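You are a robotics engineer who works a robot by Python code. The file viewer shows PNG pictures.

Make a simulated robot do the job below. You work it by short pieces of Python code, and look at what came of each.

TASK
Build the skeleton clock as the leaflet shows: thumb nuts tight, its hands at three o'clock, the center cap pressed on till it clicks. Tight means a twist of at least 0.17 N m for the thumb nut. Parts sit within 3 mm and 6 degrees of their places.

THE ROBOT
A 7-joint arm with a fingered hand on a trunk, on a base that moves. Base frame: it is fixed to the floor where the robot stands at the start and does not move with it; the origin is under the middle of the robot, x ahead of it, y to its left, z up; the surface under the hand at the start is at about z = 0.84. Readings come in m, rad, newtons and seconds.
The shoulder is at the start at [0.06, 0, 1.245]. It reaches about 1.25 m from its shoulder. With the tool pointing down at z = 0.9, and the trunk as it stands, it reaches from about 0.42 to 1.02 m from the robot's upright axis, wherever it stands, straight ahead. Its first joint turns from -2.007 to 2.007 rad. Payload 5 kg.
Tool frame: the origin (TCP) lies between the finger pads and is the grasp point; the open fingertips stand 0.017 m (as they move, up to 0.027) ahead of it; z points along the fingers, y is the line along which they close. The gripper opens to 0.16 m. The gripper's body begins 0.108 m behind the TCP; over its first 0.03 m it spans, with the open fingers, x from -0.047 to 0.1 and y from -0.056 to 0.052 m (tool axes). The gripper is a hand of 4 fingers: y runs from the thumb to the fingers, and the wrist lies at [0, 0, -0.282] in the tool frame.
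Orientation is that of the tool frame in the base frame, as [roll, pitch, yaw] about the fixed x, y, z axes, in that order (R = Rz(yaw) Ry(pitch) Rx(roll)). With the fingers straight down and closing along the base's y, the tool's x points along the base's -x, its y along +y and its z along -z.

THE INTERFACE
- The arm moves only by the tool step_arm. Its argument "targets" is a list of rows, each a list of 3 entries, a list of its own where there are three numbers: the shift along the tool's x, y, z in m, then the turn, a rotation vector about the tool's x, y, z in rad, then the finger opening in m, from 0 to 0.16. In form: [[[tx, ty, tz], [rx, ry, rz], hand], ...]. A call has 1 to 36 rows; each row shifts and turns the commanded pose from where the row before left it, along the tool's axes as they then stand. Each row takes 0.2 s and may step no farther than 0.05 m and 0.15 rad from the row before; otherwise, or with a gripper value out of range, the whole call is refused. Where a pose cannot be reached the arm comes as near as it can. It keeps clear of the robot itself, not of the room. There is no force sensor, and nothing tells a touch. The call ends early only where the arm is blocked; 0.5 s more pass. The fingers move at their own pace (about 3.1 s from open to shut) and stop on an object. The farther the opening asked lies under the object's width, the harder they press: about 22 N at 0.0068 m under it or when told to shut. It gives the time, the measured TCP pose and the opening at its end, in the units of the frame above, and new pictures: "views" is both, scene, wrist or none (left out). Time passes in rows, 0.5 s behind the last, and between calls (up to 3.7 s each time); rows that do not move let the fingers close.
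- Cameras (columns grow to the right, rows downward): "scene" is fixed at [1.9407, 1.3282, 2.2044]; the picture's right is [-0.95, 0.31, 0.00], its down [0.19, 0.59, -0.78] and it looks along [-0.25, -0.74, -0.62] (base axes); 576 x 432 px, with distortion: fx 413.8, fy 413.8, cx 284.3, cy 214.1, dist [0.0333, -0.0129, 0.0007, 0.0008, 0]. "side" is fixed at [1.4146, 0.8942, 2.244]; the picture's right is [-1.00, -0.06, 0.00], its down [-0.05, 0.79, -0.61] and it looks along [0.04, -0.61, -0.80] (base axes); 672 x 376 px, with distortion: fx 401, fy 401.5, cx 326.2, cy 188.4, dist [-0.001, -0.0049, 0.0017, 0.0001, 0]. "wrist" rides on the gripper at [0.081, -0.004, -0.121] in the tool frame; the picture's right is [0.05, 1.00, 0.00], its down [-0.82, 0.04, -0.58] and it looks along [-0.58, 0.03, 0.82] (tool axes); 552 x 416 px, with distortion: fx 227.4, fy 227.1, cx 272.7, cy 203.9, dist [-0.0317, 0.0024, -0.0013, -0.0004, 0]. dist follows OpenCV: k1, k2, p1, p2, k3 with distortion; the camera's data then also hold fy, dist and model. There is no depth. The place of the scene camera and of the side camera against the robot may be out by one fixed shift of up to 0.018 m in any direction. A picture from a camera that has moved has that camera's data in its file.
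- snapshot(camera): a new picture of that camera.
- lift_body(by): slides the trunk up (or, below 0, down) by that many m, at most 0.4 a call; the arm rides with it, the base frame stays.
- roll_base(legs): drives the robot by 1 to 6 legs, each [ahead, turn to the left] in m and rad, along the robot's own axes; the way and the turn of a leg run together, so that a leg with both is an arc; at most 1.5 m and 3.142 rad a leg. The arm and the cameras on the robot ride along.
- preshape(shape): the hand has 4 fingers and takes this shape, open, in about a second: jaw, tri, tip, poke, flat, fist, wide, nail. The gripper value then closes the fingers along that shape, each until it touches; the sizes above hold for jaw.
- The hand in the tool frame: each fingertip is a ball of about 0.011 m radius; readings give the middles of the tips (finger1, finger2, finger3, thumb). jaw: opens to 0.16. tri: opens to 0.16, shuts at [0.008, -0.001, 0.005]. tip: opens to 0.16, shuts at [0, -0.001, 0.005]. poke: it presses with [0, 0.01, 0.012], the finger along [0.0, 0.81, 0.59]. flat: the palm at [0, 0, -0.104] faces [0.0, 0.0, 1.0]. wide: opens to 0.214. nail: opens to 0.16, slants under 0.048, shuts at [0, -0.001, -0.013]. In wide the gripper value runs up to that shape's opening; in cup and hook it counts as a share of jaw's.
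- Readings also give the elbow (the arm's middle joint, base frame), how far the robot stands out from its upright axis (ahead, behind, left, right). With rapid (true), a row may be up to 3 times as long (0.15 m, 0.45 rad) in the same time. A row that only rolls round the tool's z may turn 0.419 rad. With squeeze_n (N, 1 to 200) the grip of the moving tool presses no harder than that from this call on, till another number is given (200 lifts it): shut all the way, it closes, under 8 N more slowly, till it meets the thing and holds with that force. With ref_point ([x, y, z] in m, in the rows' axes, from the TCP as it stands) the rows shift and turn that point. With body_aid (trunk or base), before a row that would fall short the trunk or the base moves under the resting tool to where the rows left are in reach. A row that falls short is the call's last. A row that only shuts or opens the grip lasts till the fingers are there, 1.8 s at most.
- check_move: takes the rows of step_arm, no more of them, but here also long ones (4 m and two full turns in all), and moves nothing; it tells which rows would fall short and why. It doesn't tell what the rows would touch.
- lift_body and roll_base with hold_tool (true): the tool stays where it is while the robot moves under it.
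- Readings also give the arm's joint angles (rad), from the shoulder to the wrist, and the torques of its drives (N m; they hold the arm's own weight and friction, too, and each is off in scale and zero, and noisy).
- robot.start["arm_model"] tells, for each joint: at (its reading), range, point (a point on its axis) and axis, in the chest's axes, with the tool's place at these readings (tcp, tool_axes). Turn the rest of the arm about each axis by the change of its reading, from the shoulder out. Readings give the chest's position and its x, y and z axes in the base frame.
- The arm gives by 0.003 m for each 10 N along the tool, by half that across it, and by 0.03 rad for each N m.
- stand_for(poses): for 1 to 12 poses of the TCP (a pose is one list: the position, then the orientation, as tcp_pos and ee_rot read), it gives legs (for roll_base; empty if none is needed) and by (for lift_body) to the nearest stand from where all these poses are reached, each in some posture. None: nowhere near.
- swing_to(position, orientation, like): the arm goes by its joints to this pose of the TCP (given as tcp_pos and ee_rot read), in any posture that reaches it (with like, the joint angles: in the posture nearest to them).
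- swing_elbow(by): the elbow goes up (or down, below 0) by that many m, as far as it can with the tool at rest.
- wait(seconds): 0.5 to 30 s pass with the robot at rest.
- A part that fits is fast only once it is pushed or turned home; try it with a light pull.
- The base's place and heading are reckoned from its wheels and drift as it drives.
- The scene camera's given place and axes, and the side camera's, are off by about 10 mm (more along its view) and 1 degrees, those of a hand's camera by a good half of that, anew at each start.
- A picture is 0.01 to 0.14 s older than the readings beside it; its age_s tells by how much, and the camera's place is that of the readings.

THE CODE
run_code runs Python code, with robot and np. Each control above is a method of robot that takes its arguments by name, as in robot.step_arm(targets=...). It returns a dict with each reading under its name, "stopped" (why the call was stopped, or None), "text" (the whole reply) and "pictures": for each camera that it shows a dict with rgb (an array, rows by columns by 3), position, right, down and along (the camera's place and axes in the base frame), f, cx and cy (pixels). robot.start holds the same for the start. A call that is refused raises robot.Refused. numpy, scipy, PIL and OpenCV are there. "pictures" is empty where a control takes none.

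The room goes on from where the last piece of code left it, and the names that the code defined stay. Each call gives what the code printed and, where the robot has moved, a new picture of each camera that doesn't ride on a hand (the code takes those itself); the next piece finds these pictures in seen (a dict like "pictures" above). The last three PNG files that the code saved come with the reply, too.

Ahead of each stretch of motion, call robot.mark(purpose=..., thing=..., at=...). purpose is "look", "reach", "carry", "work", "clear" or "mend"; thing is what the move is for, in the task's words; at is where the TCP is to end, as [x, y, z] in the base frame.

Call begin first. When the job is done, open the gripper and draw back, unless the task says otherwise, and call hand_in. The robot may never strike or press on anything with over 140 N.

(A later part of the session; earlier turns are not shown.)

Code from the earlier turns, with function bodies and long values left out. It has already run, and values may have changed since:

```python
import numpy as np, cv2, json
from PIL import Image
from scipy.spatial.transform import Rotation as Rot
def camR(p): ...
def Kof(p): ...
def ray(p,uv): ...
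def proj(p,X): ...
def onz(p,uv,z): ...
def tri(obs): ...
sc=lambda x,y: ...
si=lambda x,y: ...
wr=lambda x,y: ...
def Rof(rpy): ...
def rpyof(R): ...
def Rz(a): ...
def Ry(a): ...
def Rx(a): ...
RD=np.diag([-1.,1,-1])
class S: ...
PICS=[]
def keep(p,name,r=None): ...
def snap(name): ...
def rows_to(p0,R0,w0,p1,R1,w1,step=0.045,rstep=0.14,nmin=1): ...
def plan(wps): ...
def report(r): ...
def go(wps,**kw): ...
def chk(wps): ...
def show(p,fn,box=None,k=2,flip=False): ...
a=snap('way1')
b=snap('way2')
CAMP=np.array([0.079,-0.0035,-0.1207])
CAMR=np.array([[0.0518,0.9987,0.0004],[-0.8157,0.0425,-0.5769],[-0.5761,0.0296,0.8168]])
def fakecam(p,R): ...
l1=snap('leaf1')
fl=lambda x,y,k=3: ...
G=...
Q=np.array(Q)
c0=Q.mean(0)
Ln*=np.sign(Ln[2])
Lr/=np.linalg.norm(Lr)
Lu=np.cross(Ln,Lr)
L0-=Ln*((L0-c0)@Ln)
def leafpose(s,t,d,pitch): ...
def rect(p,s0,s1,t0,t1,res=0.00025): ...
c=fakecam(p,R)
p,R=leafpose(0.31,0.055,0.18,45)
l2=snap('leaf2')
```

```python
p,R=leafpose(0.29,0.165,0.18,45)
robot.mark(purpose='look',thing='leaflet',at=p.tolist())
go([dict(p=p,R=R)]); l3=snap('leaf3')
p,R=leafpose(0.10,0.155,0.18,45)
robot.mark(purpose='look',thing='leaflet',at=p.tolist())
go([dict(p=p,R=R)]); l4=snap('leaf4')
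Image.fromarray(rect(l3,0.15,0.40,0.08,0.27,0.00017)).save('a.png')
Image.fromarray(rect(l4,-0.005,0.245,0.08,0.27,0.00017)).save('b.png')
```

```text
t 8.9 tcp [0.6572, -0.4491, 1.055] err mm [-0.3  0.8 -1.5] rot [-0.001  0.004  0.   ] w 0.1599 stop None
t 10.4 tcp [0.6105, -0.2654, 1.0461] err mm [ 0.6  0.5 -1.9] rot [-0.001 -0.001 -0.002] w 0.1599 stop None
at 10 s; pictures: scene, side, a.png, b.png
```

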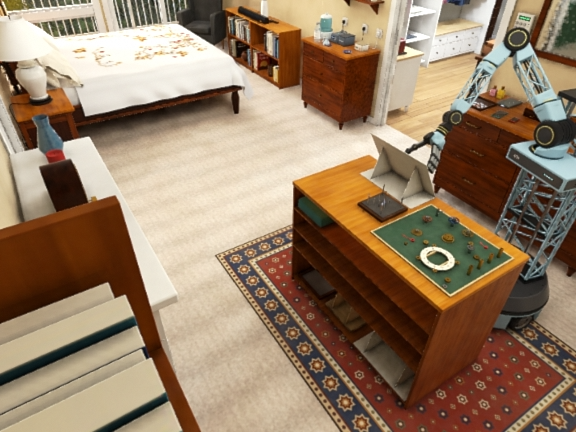

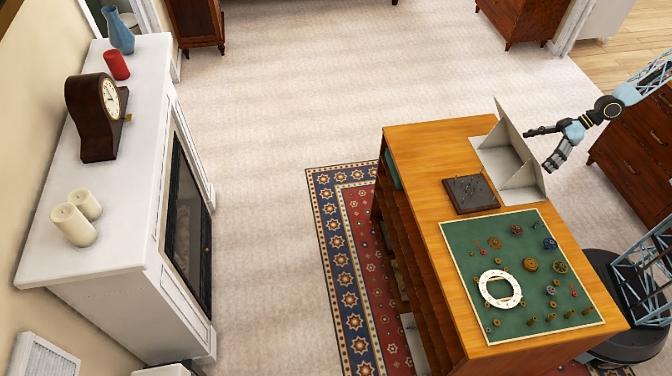

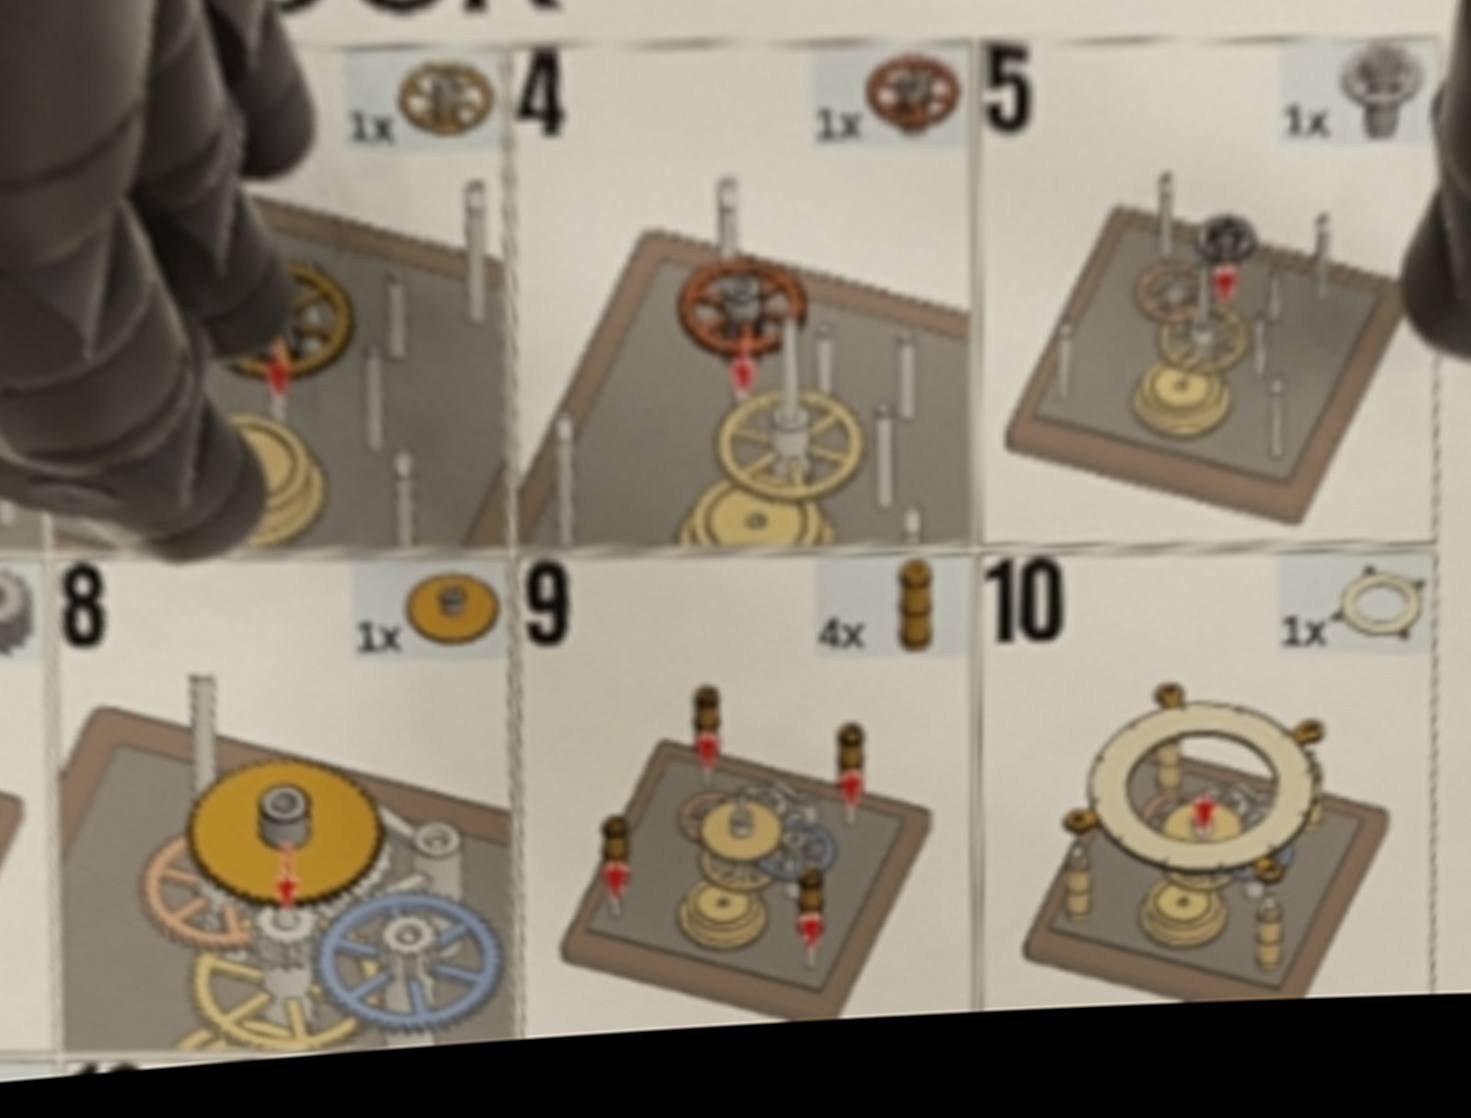

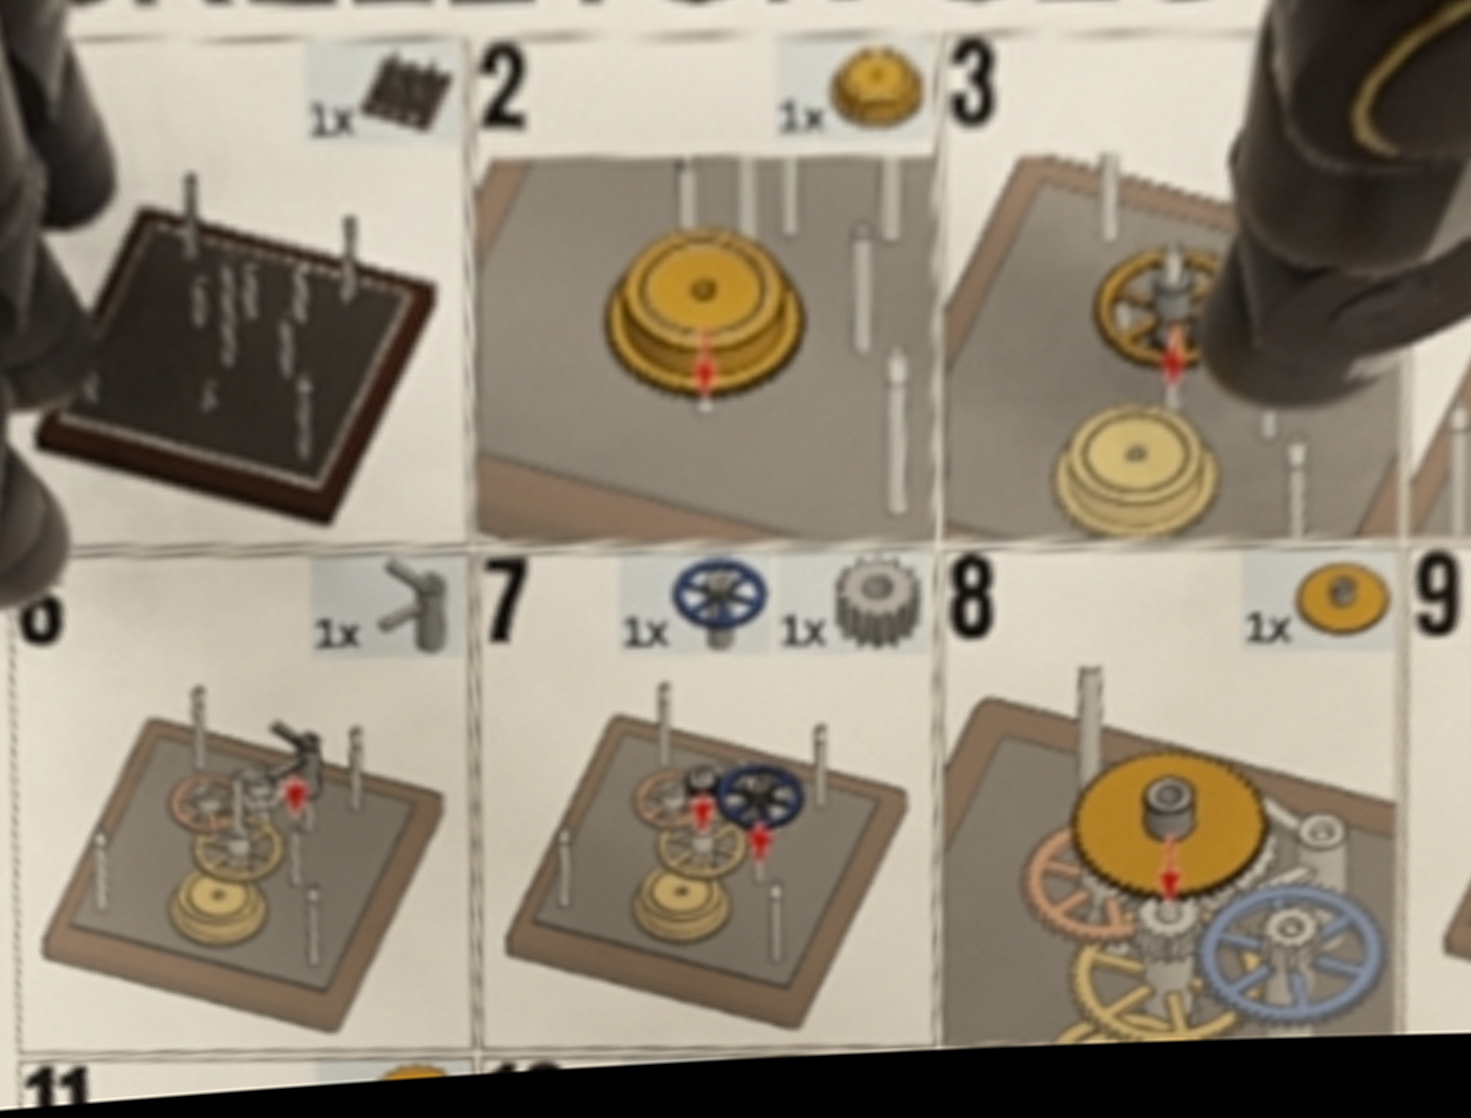

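```python
def RY(y): return Rz(y)@RD
W=[dict(p=[0.63,-0.22,1.14],R=Rz(0.23)@Ry(-0.5)@RD),dict(p=[0.72,-0.21,1.16],R=Rz(0.23)@Ry(-0.2)@RD),dict(p=[0.80,-0.215,1.13],R=RY(0.23))]
chk(W+[dict(p=[0.89,-0.2,1.0],R=RY(0.23))])
robot.mark(purpose='look',thing='clock base pins',at=[0.89,-0.2,1.0])
go(W); b1=snap('base1'); show(b1,'a.png',k=3)
```

```text
every row is in reach
fingertips at the last pose, as now bent (base frame): [[0.842, -0.118, 0.992], [0.871, -0.111, 0.992], [0.9, -0.104, 0.992], [0.912, -0.288, 0.994]]
t 13.4 tcp [0.8025, -0.2147, 1.1294] err mm [ 2.5  0.3 -0.6] rot [0.003 0.001 0.006] w 0.1599 stop None
at 13 s; pictures: scene, side, a.png
```

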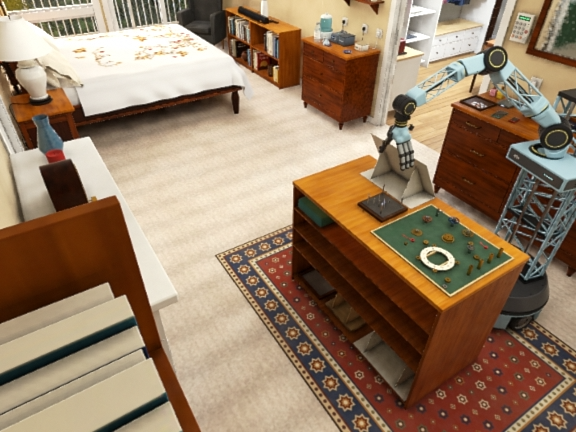

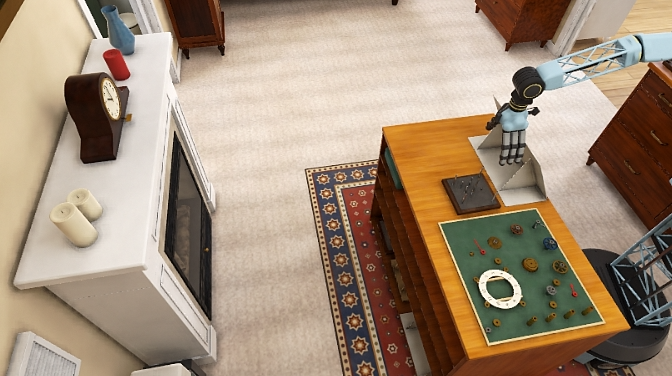

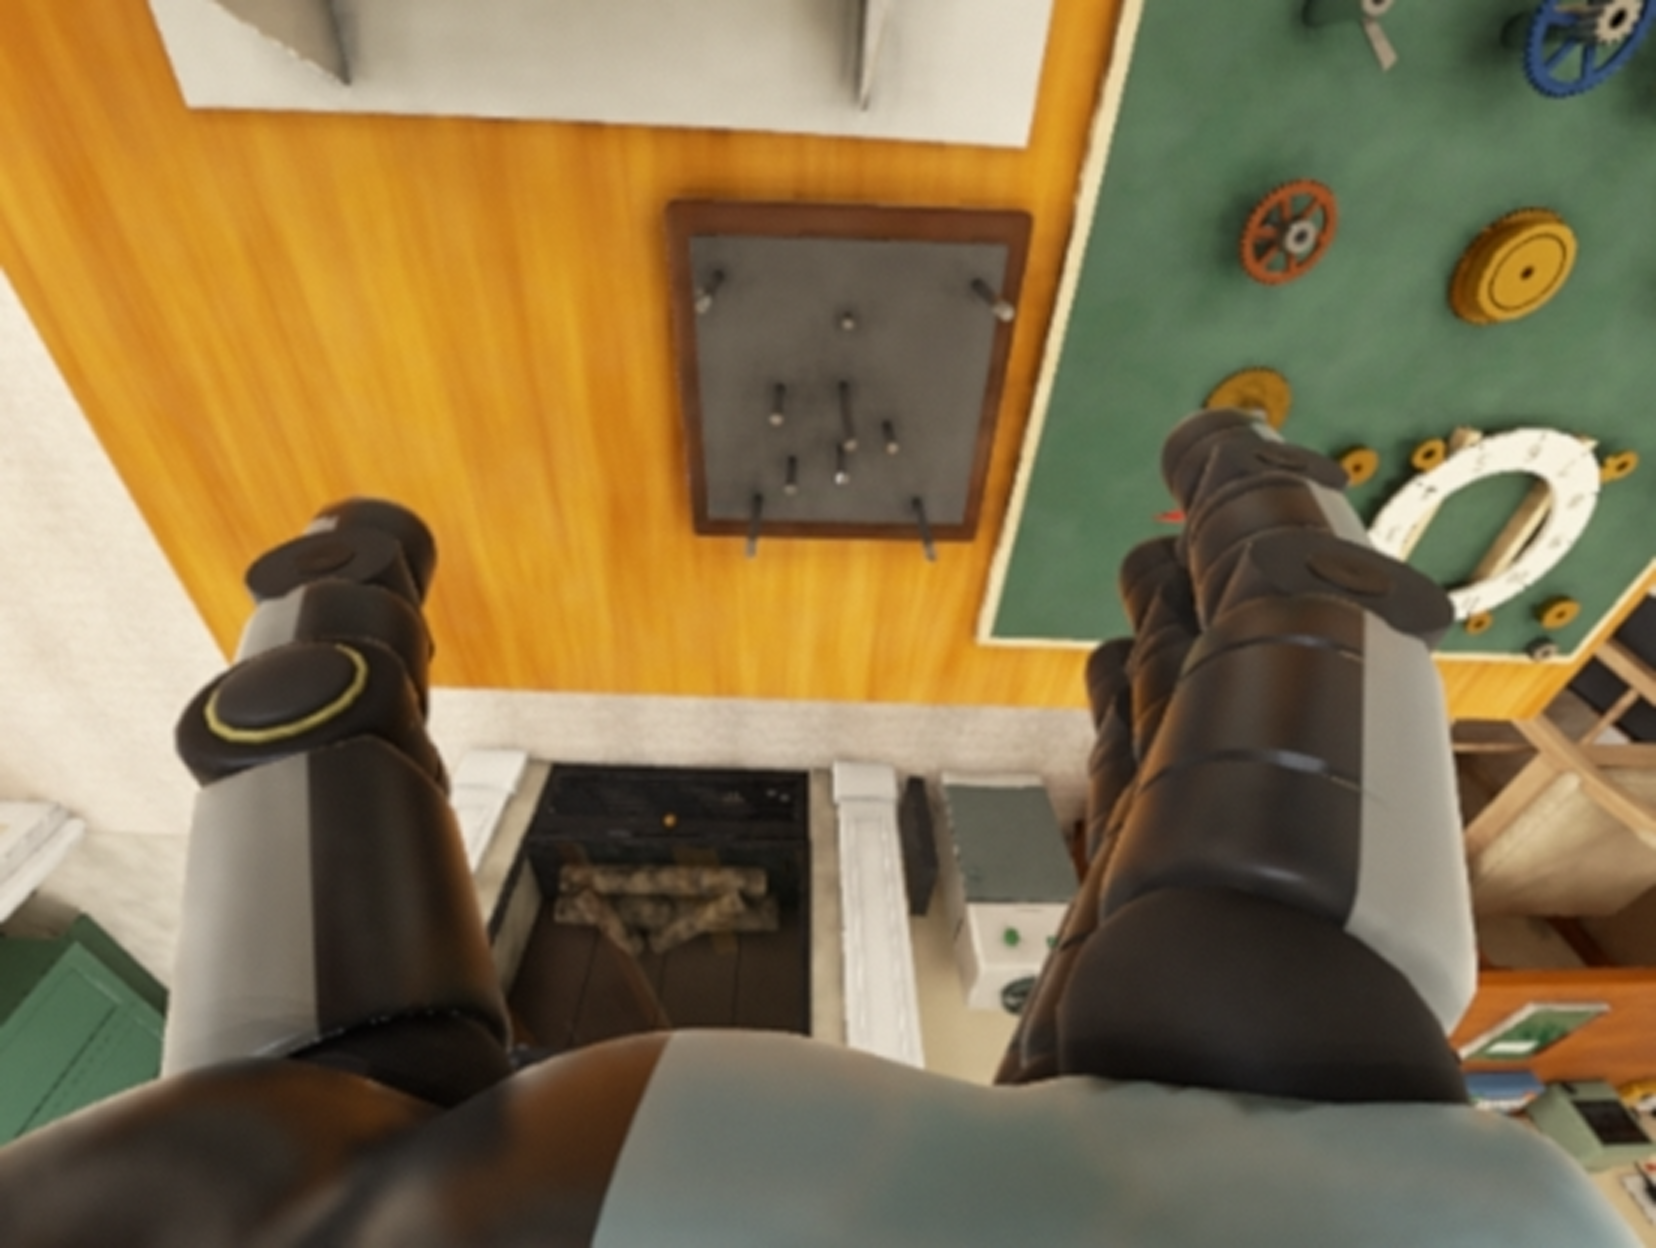

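```python
k3=lambda x,y:((x+.5)/3-.5,(y+.5)/3-.5)
def vert(p,foot,top,z0):
    F=onz(p,foot,z0); zs=np.arange(z0,z0+0.15,0.0005); e=np.linalg.norm(proj(p,np.c_[np.tile(F[:2],(len(zs),1)),zs])-top,axis=1); return F,zs[e.argmin()],e.min()
print(tri([(b1,k3(1030,212)),(a,wr(320,308)),(PICS[0],wr(151,299)),(b,wr(527,293))]))
print(tri([(b1,k3(930,558)),(a,wr(326,502)),(b,wr(509,456))]))
for n,f,t in [('ctr',(843,383),(850,442)),('barrel',(848,314),(848,322)),('minute',(779,385),(776,418)),('third',(887,423),(891,447)),('esc',(841,448),(842,479)),('anchor',(793,458),(791,489)),('sTL',(916,499),(930,558)),('sTR',(758,496),(752,555)),('sBL',(976,283),(1004,313)),('sBR',(721,273),(703,305))]:
    print(n,vert(b1,k3(*f),k3(*t),0.855))
```

```text
(array([ 0.7265, -0.1205,  0.8392]), [array([-0.6,  0.3]), array([-0.8,  0.1]), array([ 0.1, -0.2]), array([ 0.9, -0.1])])
(array([ 0.8967, -0.1213,  0.9199]), [array([-0.3, -0.2]), array([-0.2,  0.3]), array([ 0.4, -0.1])])
ctr (array([ 0.8353, -0.1893,  0.855 ]), np.float64(0.9469999999999898), np.float64(0.26599512831414))
barrel (array([ 0.7989, -0.1979,  0.855 ]), np.float64(0.8739999999999979), np.float64(0.4592689059448281))
minute (array([ 0.8468, -0.2243,  0.855 ]), np.float64(0.9104999999999939), np.float64(0.6818962153652229))
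third (array([ 0.8505, -0.1571,  0.855 ]), np.float64(0.8924999999999959), np.float64(0.5978821943493616))
esc (array([ 0.8731, -0.1787,  0.855 ]), np.float64(0.900499999999995), np.float64(0.45678735963248))
anchor (array([ 0.8875, -0.205 ,  0.855 ]), np.float64(0.8994999999999951), np.float64(0.10774208916075491))
sTL (array([ 0.8921, -0.1228,  0.855 ]), np.float64(0.9279999999999919), np.float64(0.6406603482703482))
sTR (array([ 0.9183, -0.2197,  0.855 ]), np.float64(0.9284999999999919), np.float64(1.2002926861419219))
sBL (array([ 0.7646, -0.1372,  0.855 ]), np.float64(0.9254999999999922), np.float64(1.0609777430551524))
sBR (array([ 0.7982, -0.2685,  0.855 ]), np.float64(0.9334999999999913), np.float64(1.2993811834224502))
at 13 s; pictures: none, as the robot has not moved
```

```python
go([dict(p=[0.87,-0.18,0.995],R=RY(0.23))]); b2=snap('base2'); show(b2,'a.png',box=(130,0,420,240),k=5)
```

```text
t 14.8 tcp [0.8729, -0.1777, 0.9923] err mm [ 2.9  2.3 -2.7] rot [0.004 0.001 0.006] w 0.1599 stop None
at 15 s; pictures: scene, side, a.png
```

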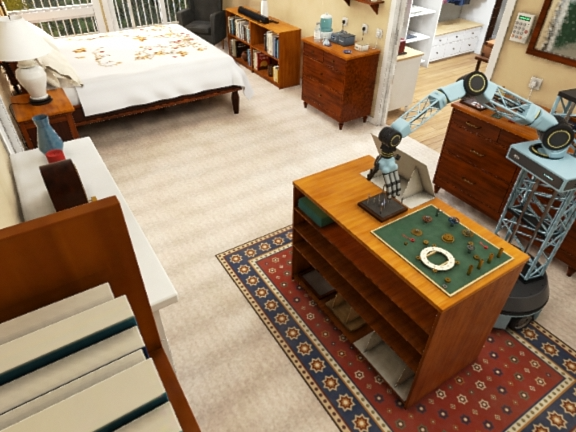

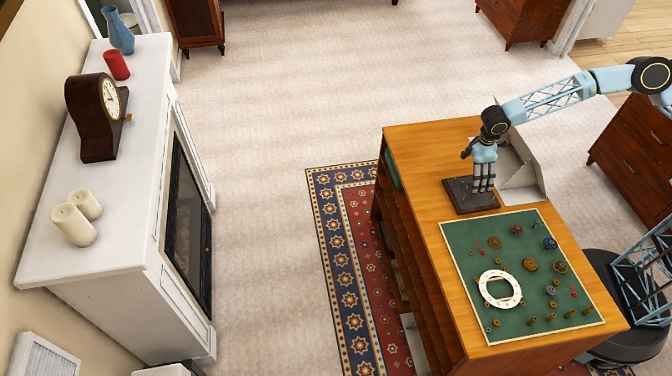

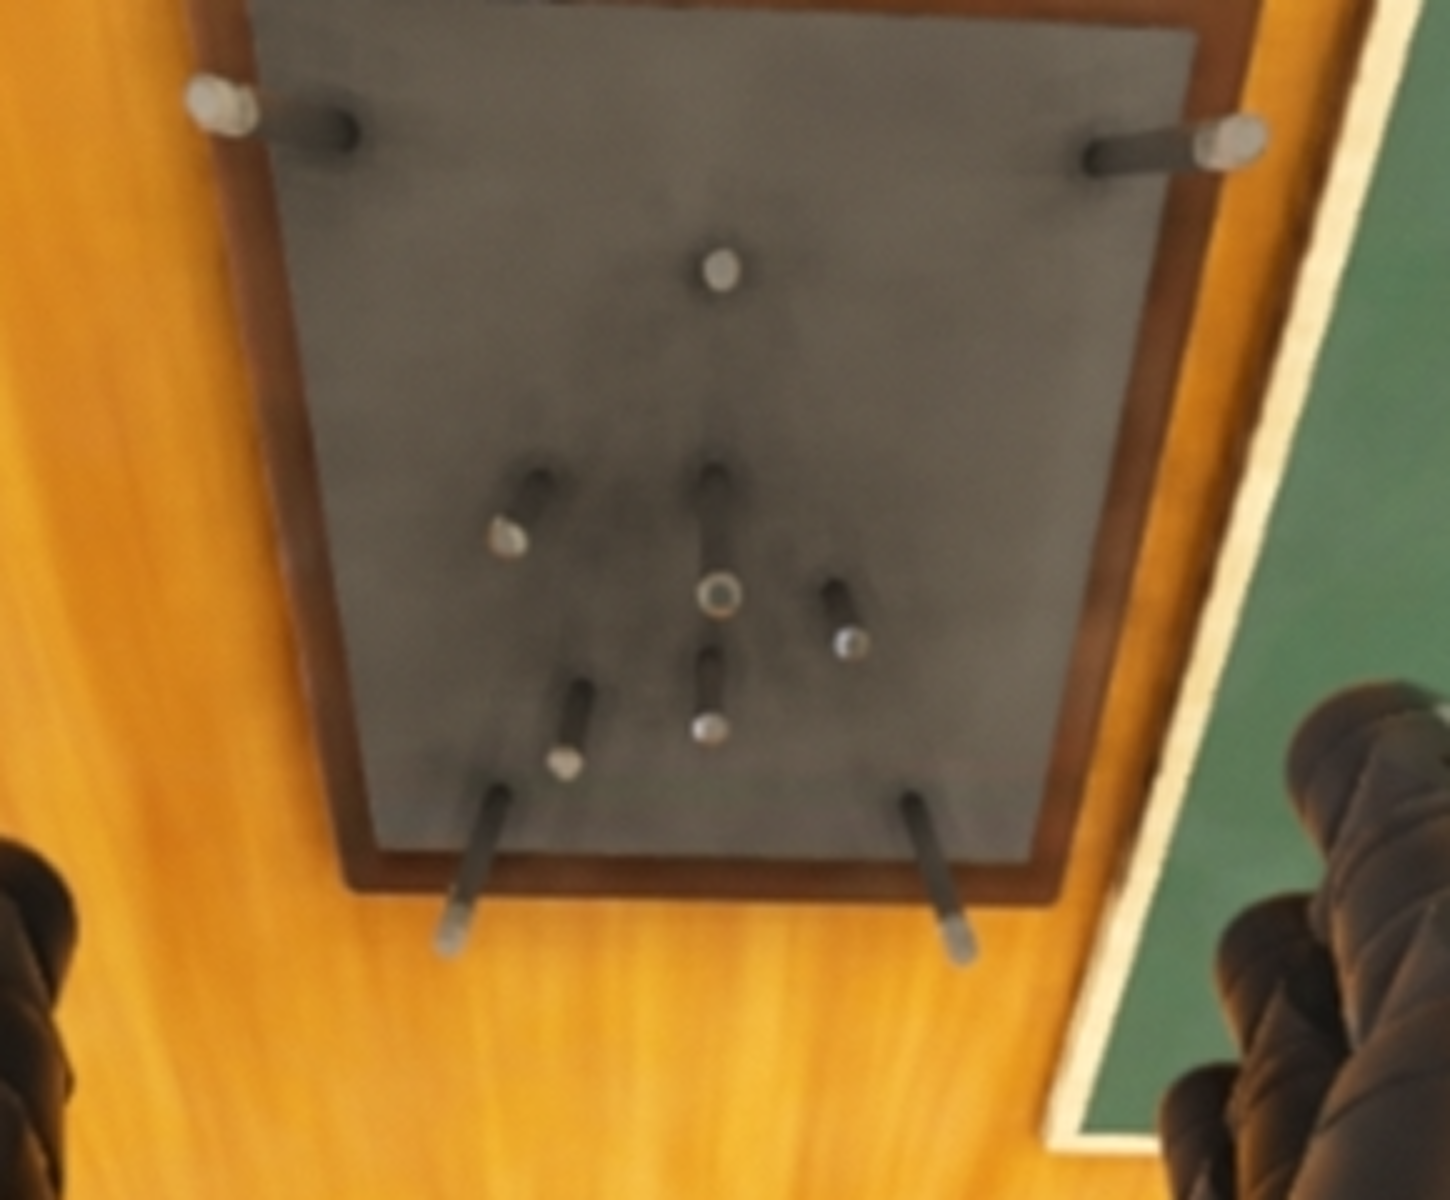

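```python
robot.mark(purpose='reach',thing='barrel',at=[0.72,0.13,0.96])
go([dict(p=[0.83,-0.115,0.995],R=RY(-1.1),rstep=0.145)]); b3=snap('base3'); show(b3,'a.png',box=(130,20,420,260),k=5); show(b3,'b.png',k=2)
print(S.last['text'])
```

```text
t 17.2 tcp [0.8304, -0.1145, 0.9937] err mm [ 0.4  0.5 -1.3] rot [ 0.001 -0.001  0.002] w 0.1599 stop None
time_s: 17.2
tcp_pos: [0.8304, -0.1145, 0.9937]
ee_rot: [3.14, 0.0, 2.044]
width: 0.1599
shape: jaw
fingertips: [[0.0295, 0.0902, 0.0051], [0.0, 0.0901, 0.0066], [-0.0304, 0.0902, 0.0057], [-0.0005, -0.0926, 0.0037]]
joint angles: [0.38, 0.902, 0.38, 1.41, -0.38, 0.908, -0.367]
joint torques: [-1.99, -31.52, 5.77, -5.61, -0.24, -0.08, 0.01]
elbow: [0.4528, -0.142, 1.5224]
joints allow a turn about the tool's z of: [4.189, -2.967]
trunk travel left (down, up): [-0.6, 0.39]
robot x, y, heading: [0.0021, 0.0003, -0.002]
stands out: [0.941, 0.312, 0.35, 0.35]
chest position: [-0.0073, 0.0005, 1.2453]
chest axes: [[1.0, -0.0001, 0.0068], [0.0001, 1.0, 0.0001], [-0.0068, -0.0001, 1.0]]
at 17 s; pictures: scene, side, a.png, b.png
```

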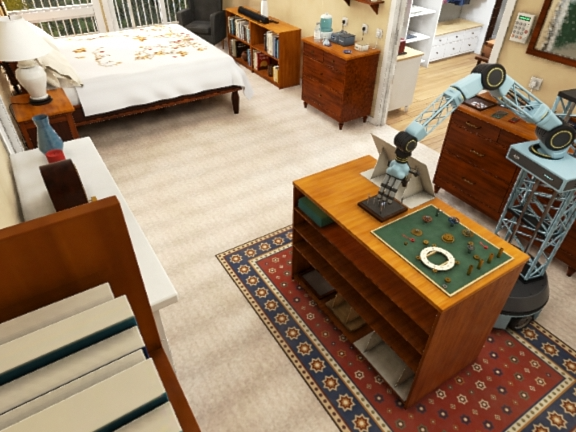

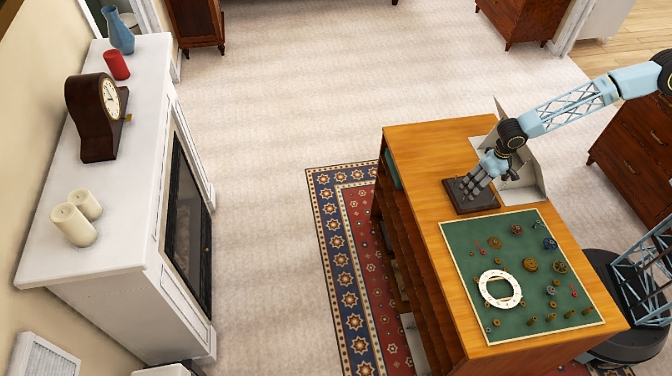

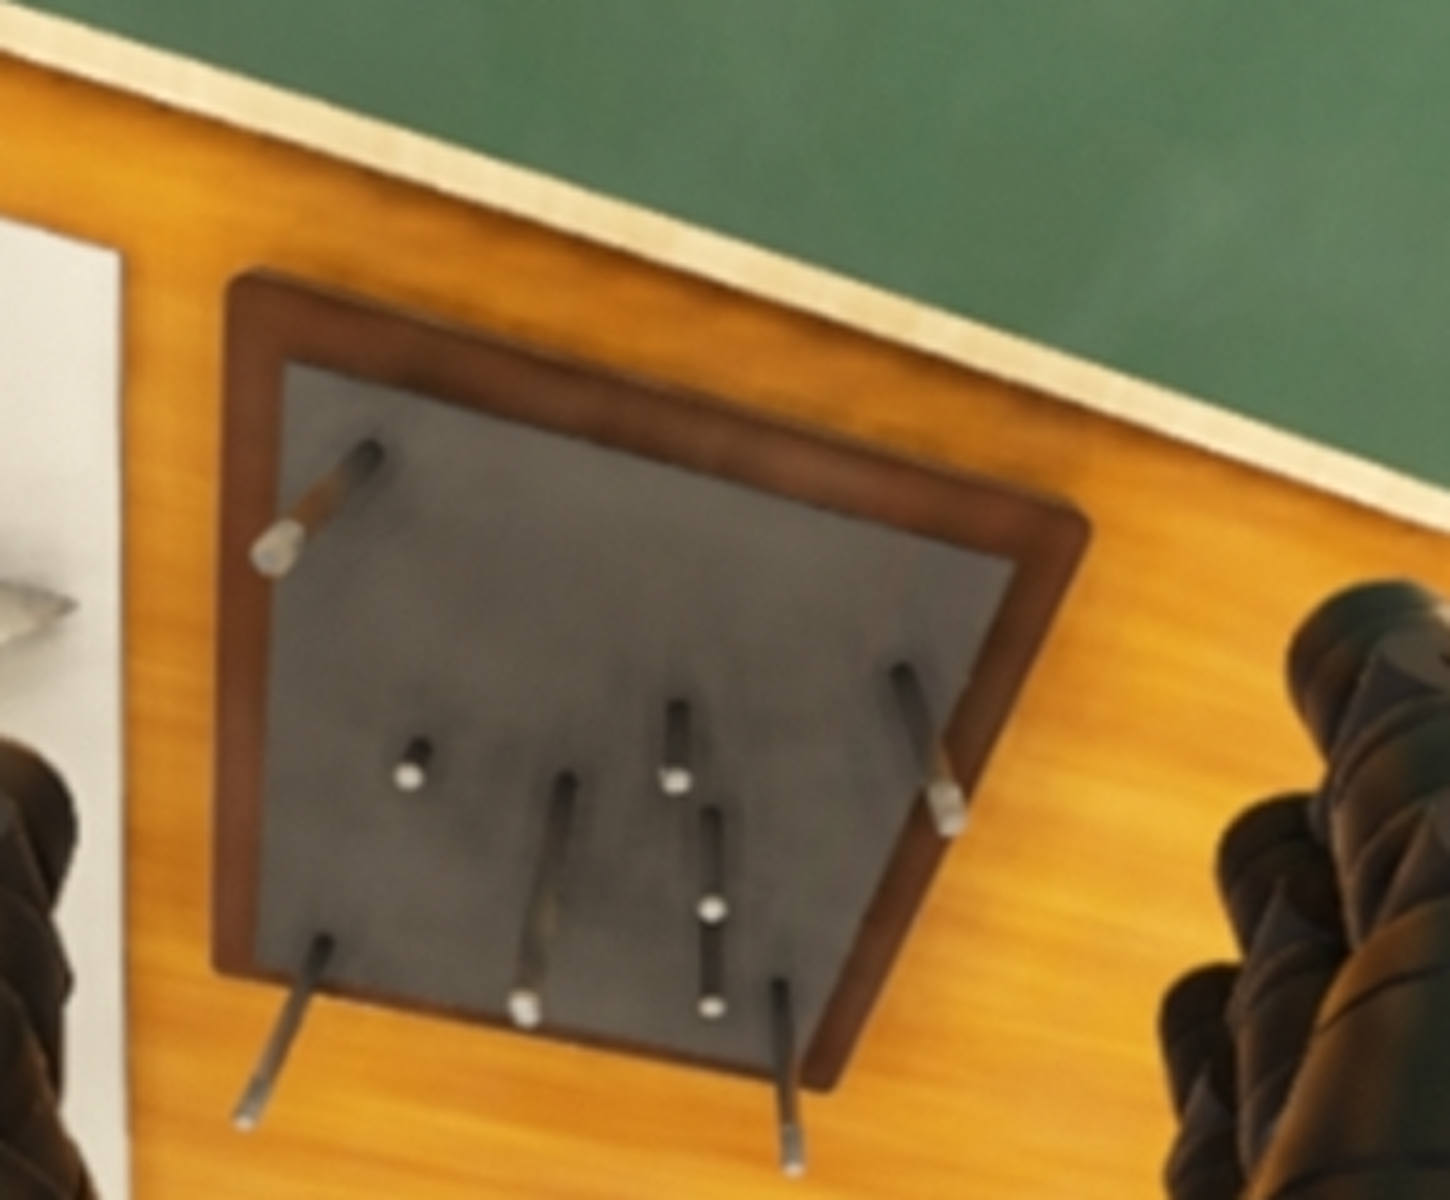

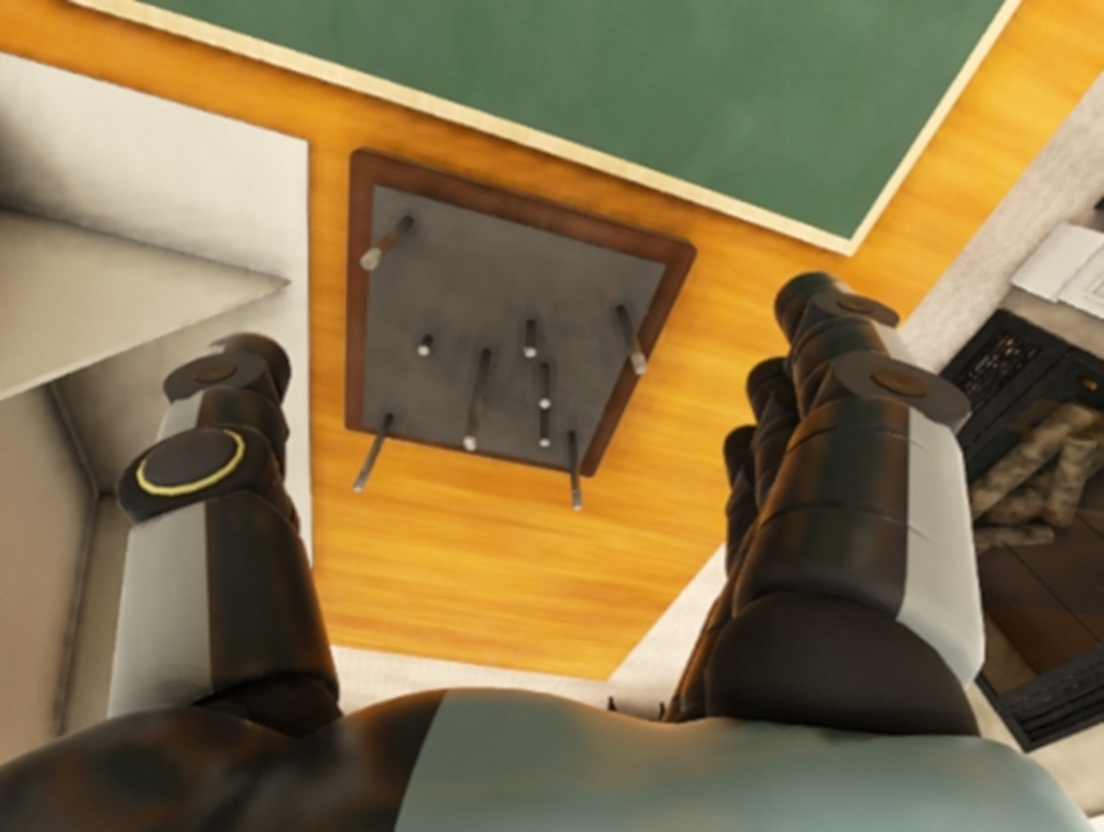

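```python
s0=PICS[0]; w1=a; w2=b
O={'barrel':[(s0,wr(403,261)),(w1,wr(622,268)),(b1,k3(1527,272))],
'centre':[(s0,wr(391,129)),(w1,wr(662,123)),(w2,wr(914,194))],
'blue':[(s0,wr(270,159)),(w1,wr(528,154)),(w2,wr(799,214)),(b1,k3(1617,19))],
'copper':[(s0,wr(238,290)),(w1,wr(443,299)),(b1,k3(1301,237))],
'esc':[(s0,wr(529,233)),(w1,wr(786,240))],
'anchor':[(s0,wr(159,186)),(w1,wr(387,183)),(w2,wr(659,219))],
'hourw':[(s0,wr(330,365)),(w1,wr(510,378))],
'nut1':[(s0,wr(479,170)),(w1,wr(729,170)),(w2,wr(940,224))],
'nut2':[(s0,wr(581,222)),(w1,wr(822,228))],
'nut3':[(s0,wr(413,373)),(w1,wr(597,387)),(b1,k3(1357,467))],
'nut4':[(s0,wr(630,420)),(b1,k3(1559,612))],
'cannon':[(s0,wr(647,441)),(b1,k3(1545,652))],
'cap':[(s0,wr(402,437)),(w1,wr(563,454)),(w2,wr(692,420))],
'hhand':[(s0,wr(532,91)),(w1,wr(806,84)),(w2,wr(1038,163))],
'mhand':[(s0,wr(387,406)),(w1,wr(556,422)),(w2,wr(698,396))],
'pil1':[(s0,wr(631,76)),(w1,wr(957,70))],'pil2':[(s0,wr(641,186)),(w1,wr(925,192))],'pil3':[(s0,wr(646,275)),(w1,wr(899,285))]}
PART={}
for k,o in O.items():
    X,e=tri(o); PART[k]=X; print(k,X,[x.tolist() for x in e])
```

```text
barrel [0.6707 0.147  0.8578] [[0.5, -0.4], [-1.0, 0.2], [0.5, 0.2]]
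centre [0.5668 0.1554 0.8753] [[0.7, 0.2], [-2.0, 0.9], [1.7, -0.5]]
blue [0.588  0.0677 0.8929] [[0.5, 0.0], [-1.5, 0.7], [1.8, -0.2], [-1.0, -0.0]]
copper [0.6963 0.0019 0.8796] [[0.7, -0.3], [-1.0, 0.3], [0.4, 0.1]]
esc [0.6327 0.2597 0.8909] [[-0.0, -0.2], [-0.1, 0.3]]
anchor [ 0.6114 -0.0306  0.8839] [[1.0, 0.1], [-1.7, 0.7], [1.0, -0.5]]
hourw [0.7817 0.0568 0.8597] [[0.0, -0.6], [-0.0, 0.6]]
nut1 [0.5947 0.2171 0.8509] [[0.6, -0.0], [-1.9, 0.6], [1.4, -0.1]]
nut2 [0.6297 0.3033 0.8574] [[0.0, -0.2], [-0.1, 0.2]]
nut3 [0.7924 0.1408 0.8517] [[0.5, -0.3], [-0.8, 0.4], [0.4, -0.0]]
nut4 [0.8446 0.3808 0.8482] [[-0.1, -0.5], [0.0, 0.6]]
cannon [0.8779 0.4074 0.8457] [[-0.0, -0.1], [-0.0, 0.1]]
cap [0.8898 0.1138 0.8427] [[0.4, -0.0], [-1.0, 0.5], [0.6, -0.4]]
hhand [0.5383 0.2584 0.847 ] [[0.4, 0.1], [-1.8, 1.0], [1.8, -0.5]]
mhand [0.844 0.103 0.843] [[0.5, -0.1], [-1.0, 0.3], [0.5, -0.1]]
pil1 [0.5258 0.3238 0.9015] [[0.0, -0.4], [-0.2, 0.5]]
pil2 [0.593  0.3423 0.897 ] [[-0.0, 0.0], [-0.0, 0.0]]
pil3 [0.6599 0.3583 0.895 ] [[0.0, -0.5], [-0.1, 0.6]]
at 17 s; pictures: none, as the robot has not moved
```

```python
robot.mark(purpose='reach',thing='barrel',at=[0.671,0.147,0.855])
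go([dict(p=[0.69,0.09,0.975],R=RY(-1.1))]); m1=snap('mat1'); show(m1,'a.png',k=3)
r=robot.preshape(shape='tip'); S.last=r; print(r['text'])
m2=snap('mat2'); show(m2,'b.png',k=2)
```

```text
t 19.1 tcp [0.6913, 0.0896, 0.9732] err mm [ 1.3 -0.4 -1.8] rot [-0.003  0.001  0.004] w 0.1599 stop None
time_s: 20.0
tcp_pos: [0.6914, 0.0894, 0.9732]
ee_rot: [-3.14, 0.0, 2.046]
width: 0.1599
shape: tip
fingertips: [[0.0299, 0.1234, -0.0131], [0.0, 0.0901, 0.0066], [-0.0306, 0.1234, -0.013], [-0.0003, -0.0924, 0.0044]]
joint angles: [0.138, 0.719, 0.365, 1.854, -0.398, 0.649, -0.009]
joint torques: [-1.59, -27.35, 3.94, -3.03, -0.2, -0.16, 0.01]
elbow: [0.4184, -0.0335, 1.5921]
trunk travel left (down, up): [-0.6, 0.39]
robot x, y, heading: [0.0021, 0.0003, -0.002]
stands out: [0.833, 0.312, 0.35, 0.35]
chest position: [-0.0076, 0.0005, 1.2469]
chest axes: [[1.0, 0.0, 0.007], [0.0, 1.0, -0.0001], [-0.007, 0.0001, 1.0]]
at 20 s; pictures: scene, side, a.png, b.png
```

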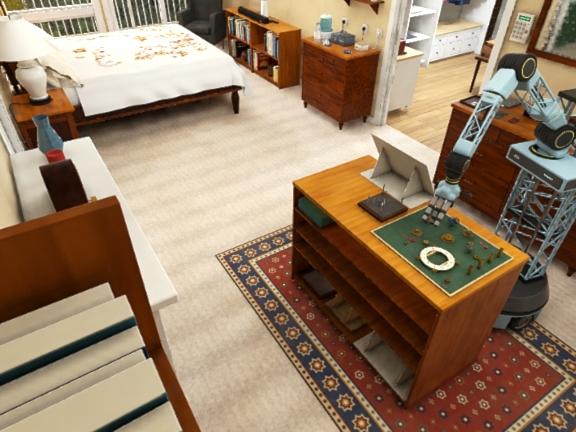

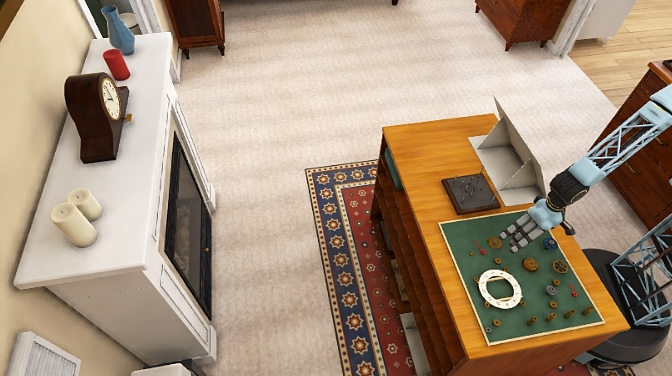

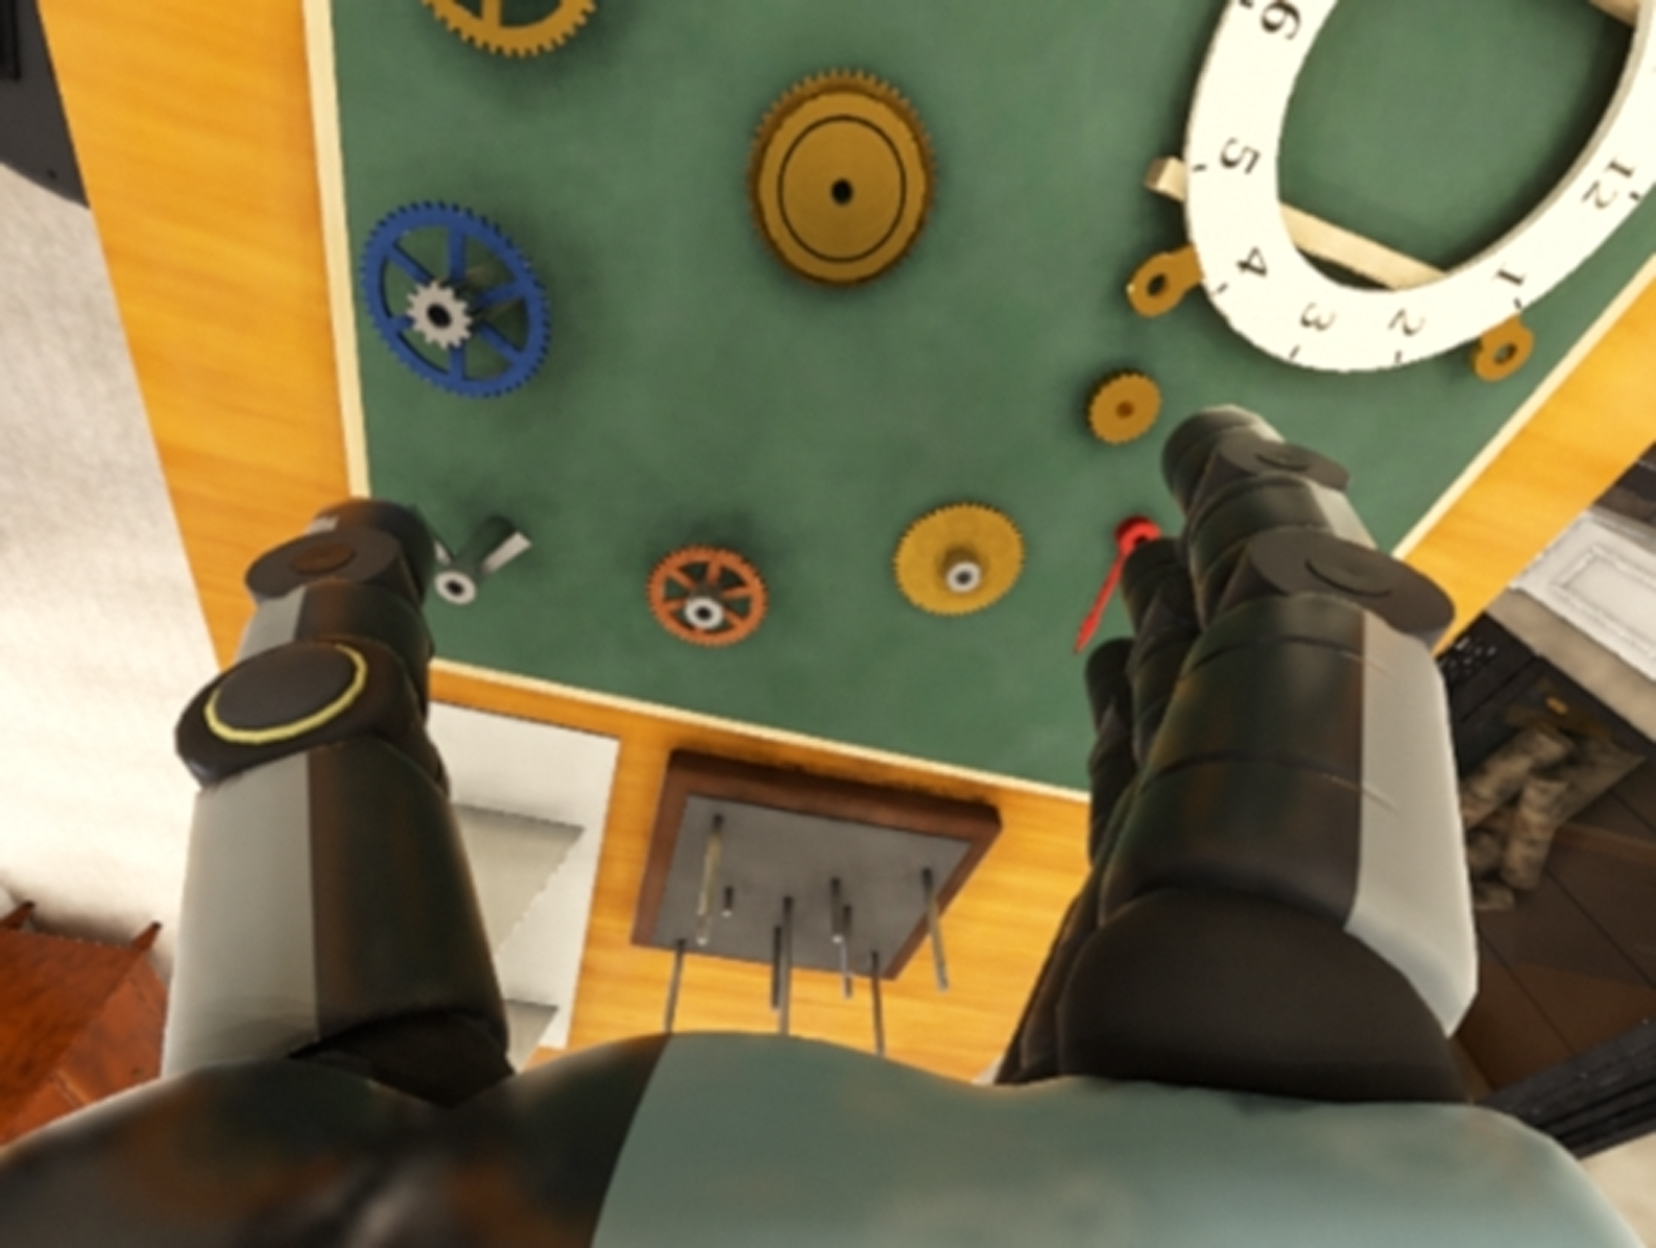

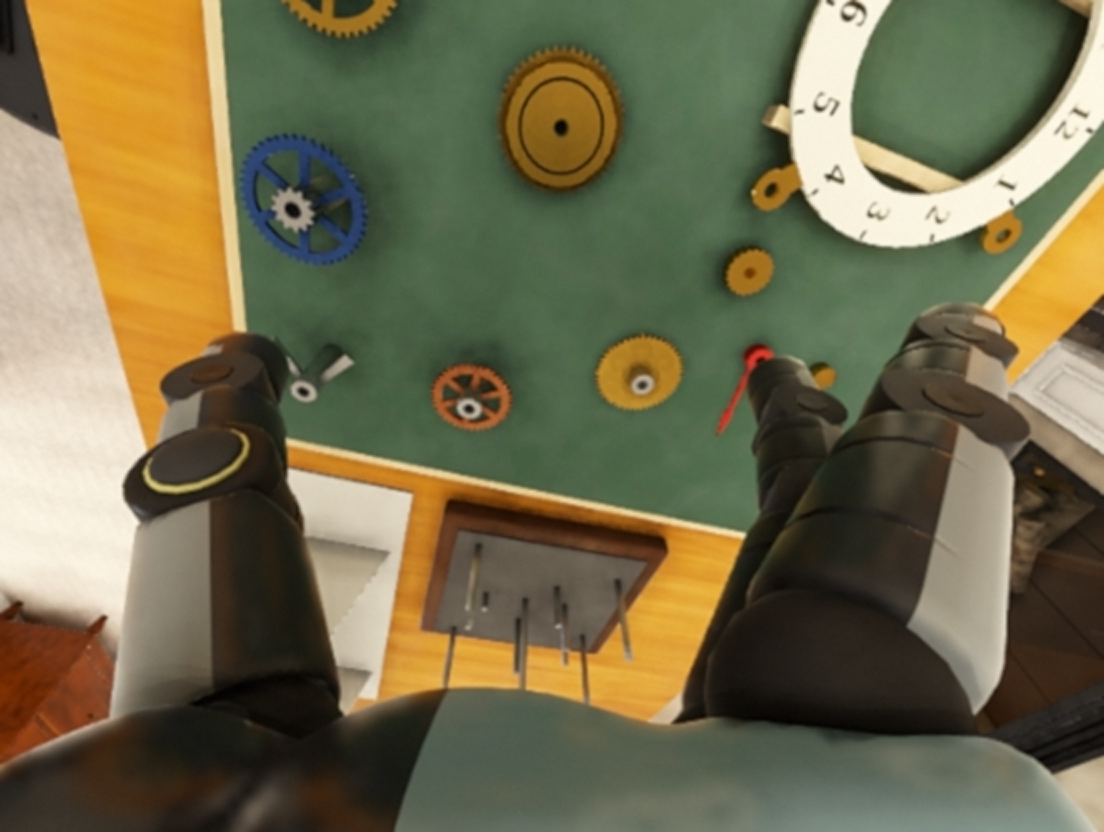

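```python
for p in PICS:
    d=p['tR'].T@(p['position']-p['tp']); dr=Rot.from_matrix(CAMR.T@(camR(p)@p['tR'])).as_rotvec()
    Rt=camR(p).T@CAMR; pt=p['position']-Rt@CAMP
    print(p['name'].ljust(7),np.round(d*1e3,1),np.round(dr*1e3,1),'| cam-derived - cmd',np.round((pt-p['cp'])*1e3,1),np.round(Rot.from_matrix(Rt@p['cR'].T).as_rotvec()*1e3,1),'| read - cmd',np.round((p['tp']-p['cp'])*1e3,1),np.round(Rot.from_matrix(p['tR']@p['cR'].T).as_rotvec()*1e3,1),p['age_s'])
```

```text
start   [  78.7   -2.2 -120.6] [-0.4 -1.1  0.1] | cam-derived - cmd [ 0.1  1.3 -0.1] [-0.4  1.1  0.1] | read - cmd [0. 0. 0.] [0. 0. 0.] 0.033
way1    [  79.    -3.1 -120.8] [ 1.4 -0.6 -0.5] | cam-derived - cmd [ 0.8  2.7 -0.6] [ 2.  -2.4 -1.1] | read - cmd [ 0.9  2.1 -0.7] [ 0.6 -3.  -0.6] 0.043
way2    [  79.4   -5.2 -120.6] [-1.   1.8  0.5] | cam-derived - cmd [ 0.6 -2.3 -2. ] [-1.6 -1.1  5.7] | read - cmd [ 0.6 -0.5 -2. ] [-0.6  0.7  5.4] 0.042
leaf1   [  81.    -4.1 -121.5] [-2.3 -1.   1.1] | cam-derived - cmd [ 1.3  0.1 -2.2] [-1.3  0.3  2. ] | read - cmd [ 3.2  1.2 -1.4] [ 1.3 -0.2  2.6] 0.022
leaf2   [  78.5   -2.6 -120.7] [-0.4 -1.5 -0.8] | cam-derived - cmd [ 3.2  3.4 -0.3] [-0.5  4.9  3. ] | read - cmd [ 3.   2.6 -0.4] [-0.5  3.4  3.9] 0.02
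leaf3   [  79.4   -3.4 -119.4] [-1.   0.5 -2.2] | cam-derived - cmd [ 0.4  0.8 -2.6] [ 0.4  4.1 -2.2] | read - cmd [-0.3  0.8 -1.5] [-0.6  4.4  0. ] 0.017
leaf4   [  77.6   -3.9 -120. ] [ 0.2 -1.2 -1.4] | cam-derived - cmd [ 2.1  0.3 -1.6] [-0.2  0.6 -2.4] | read - cmd [ 0.6  0.5 -1.9] [-1.  -0.8 -1.5] 0.013
base1   [  78.4   -3.1 -121.5] [-0.  -1.6 -2.3] | cam-derived - cmd [2.9 0.6 0.1] [2.1 2.2 3.3] | read - cmd [ 2.5  0.3 -0.6] [2.5 0.6 5.6] 0.017
base2   [  79.2   -4.7 -122.2] [-0.5 -1.6 -1.5] | cam-derived - cmd [ 2.8  0.9 -1.3] [3.7 2.5 4. ] | read - cmd [ 2.9  2.3 -2.7] [4.5 1.1 5.6] 0.017
base3   [  79.6   -4.  -120.4] [0.3 1.9 2.8] | cam-derived - cmd [ 0.   0.7 -1.4] [-0.8 -2.5  5.2] | read - cmd [ 0.4  0.5 -1.3] [ 0.7 -1.4  2.4] 0.026
mat1    [  81.8   -4.1 -120.2] [1.4 0.  0. ] | cam-derived - cmd [-0.4  1.9 -2.3] [-1.9 -0.7  4.5] | read - cmd [ 1.3 -0.4 -1.8] [-2.5  0.5  4.4] 0.021
mat2    [  81.8   -4.1 -120.1] [1.2 0.8 0.1] | cam-derived - cmd [-0.2  1.7 -2.3] [-0.9 -0.1  4.5] | read - cmd [ 1.4 -0.6 -1.8] [-0.7  1.4  4.4] 0.018
at 20 s; pictures: none, as the robot has not moved
```

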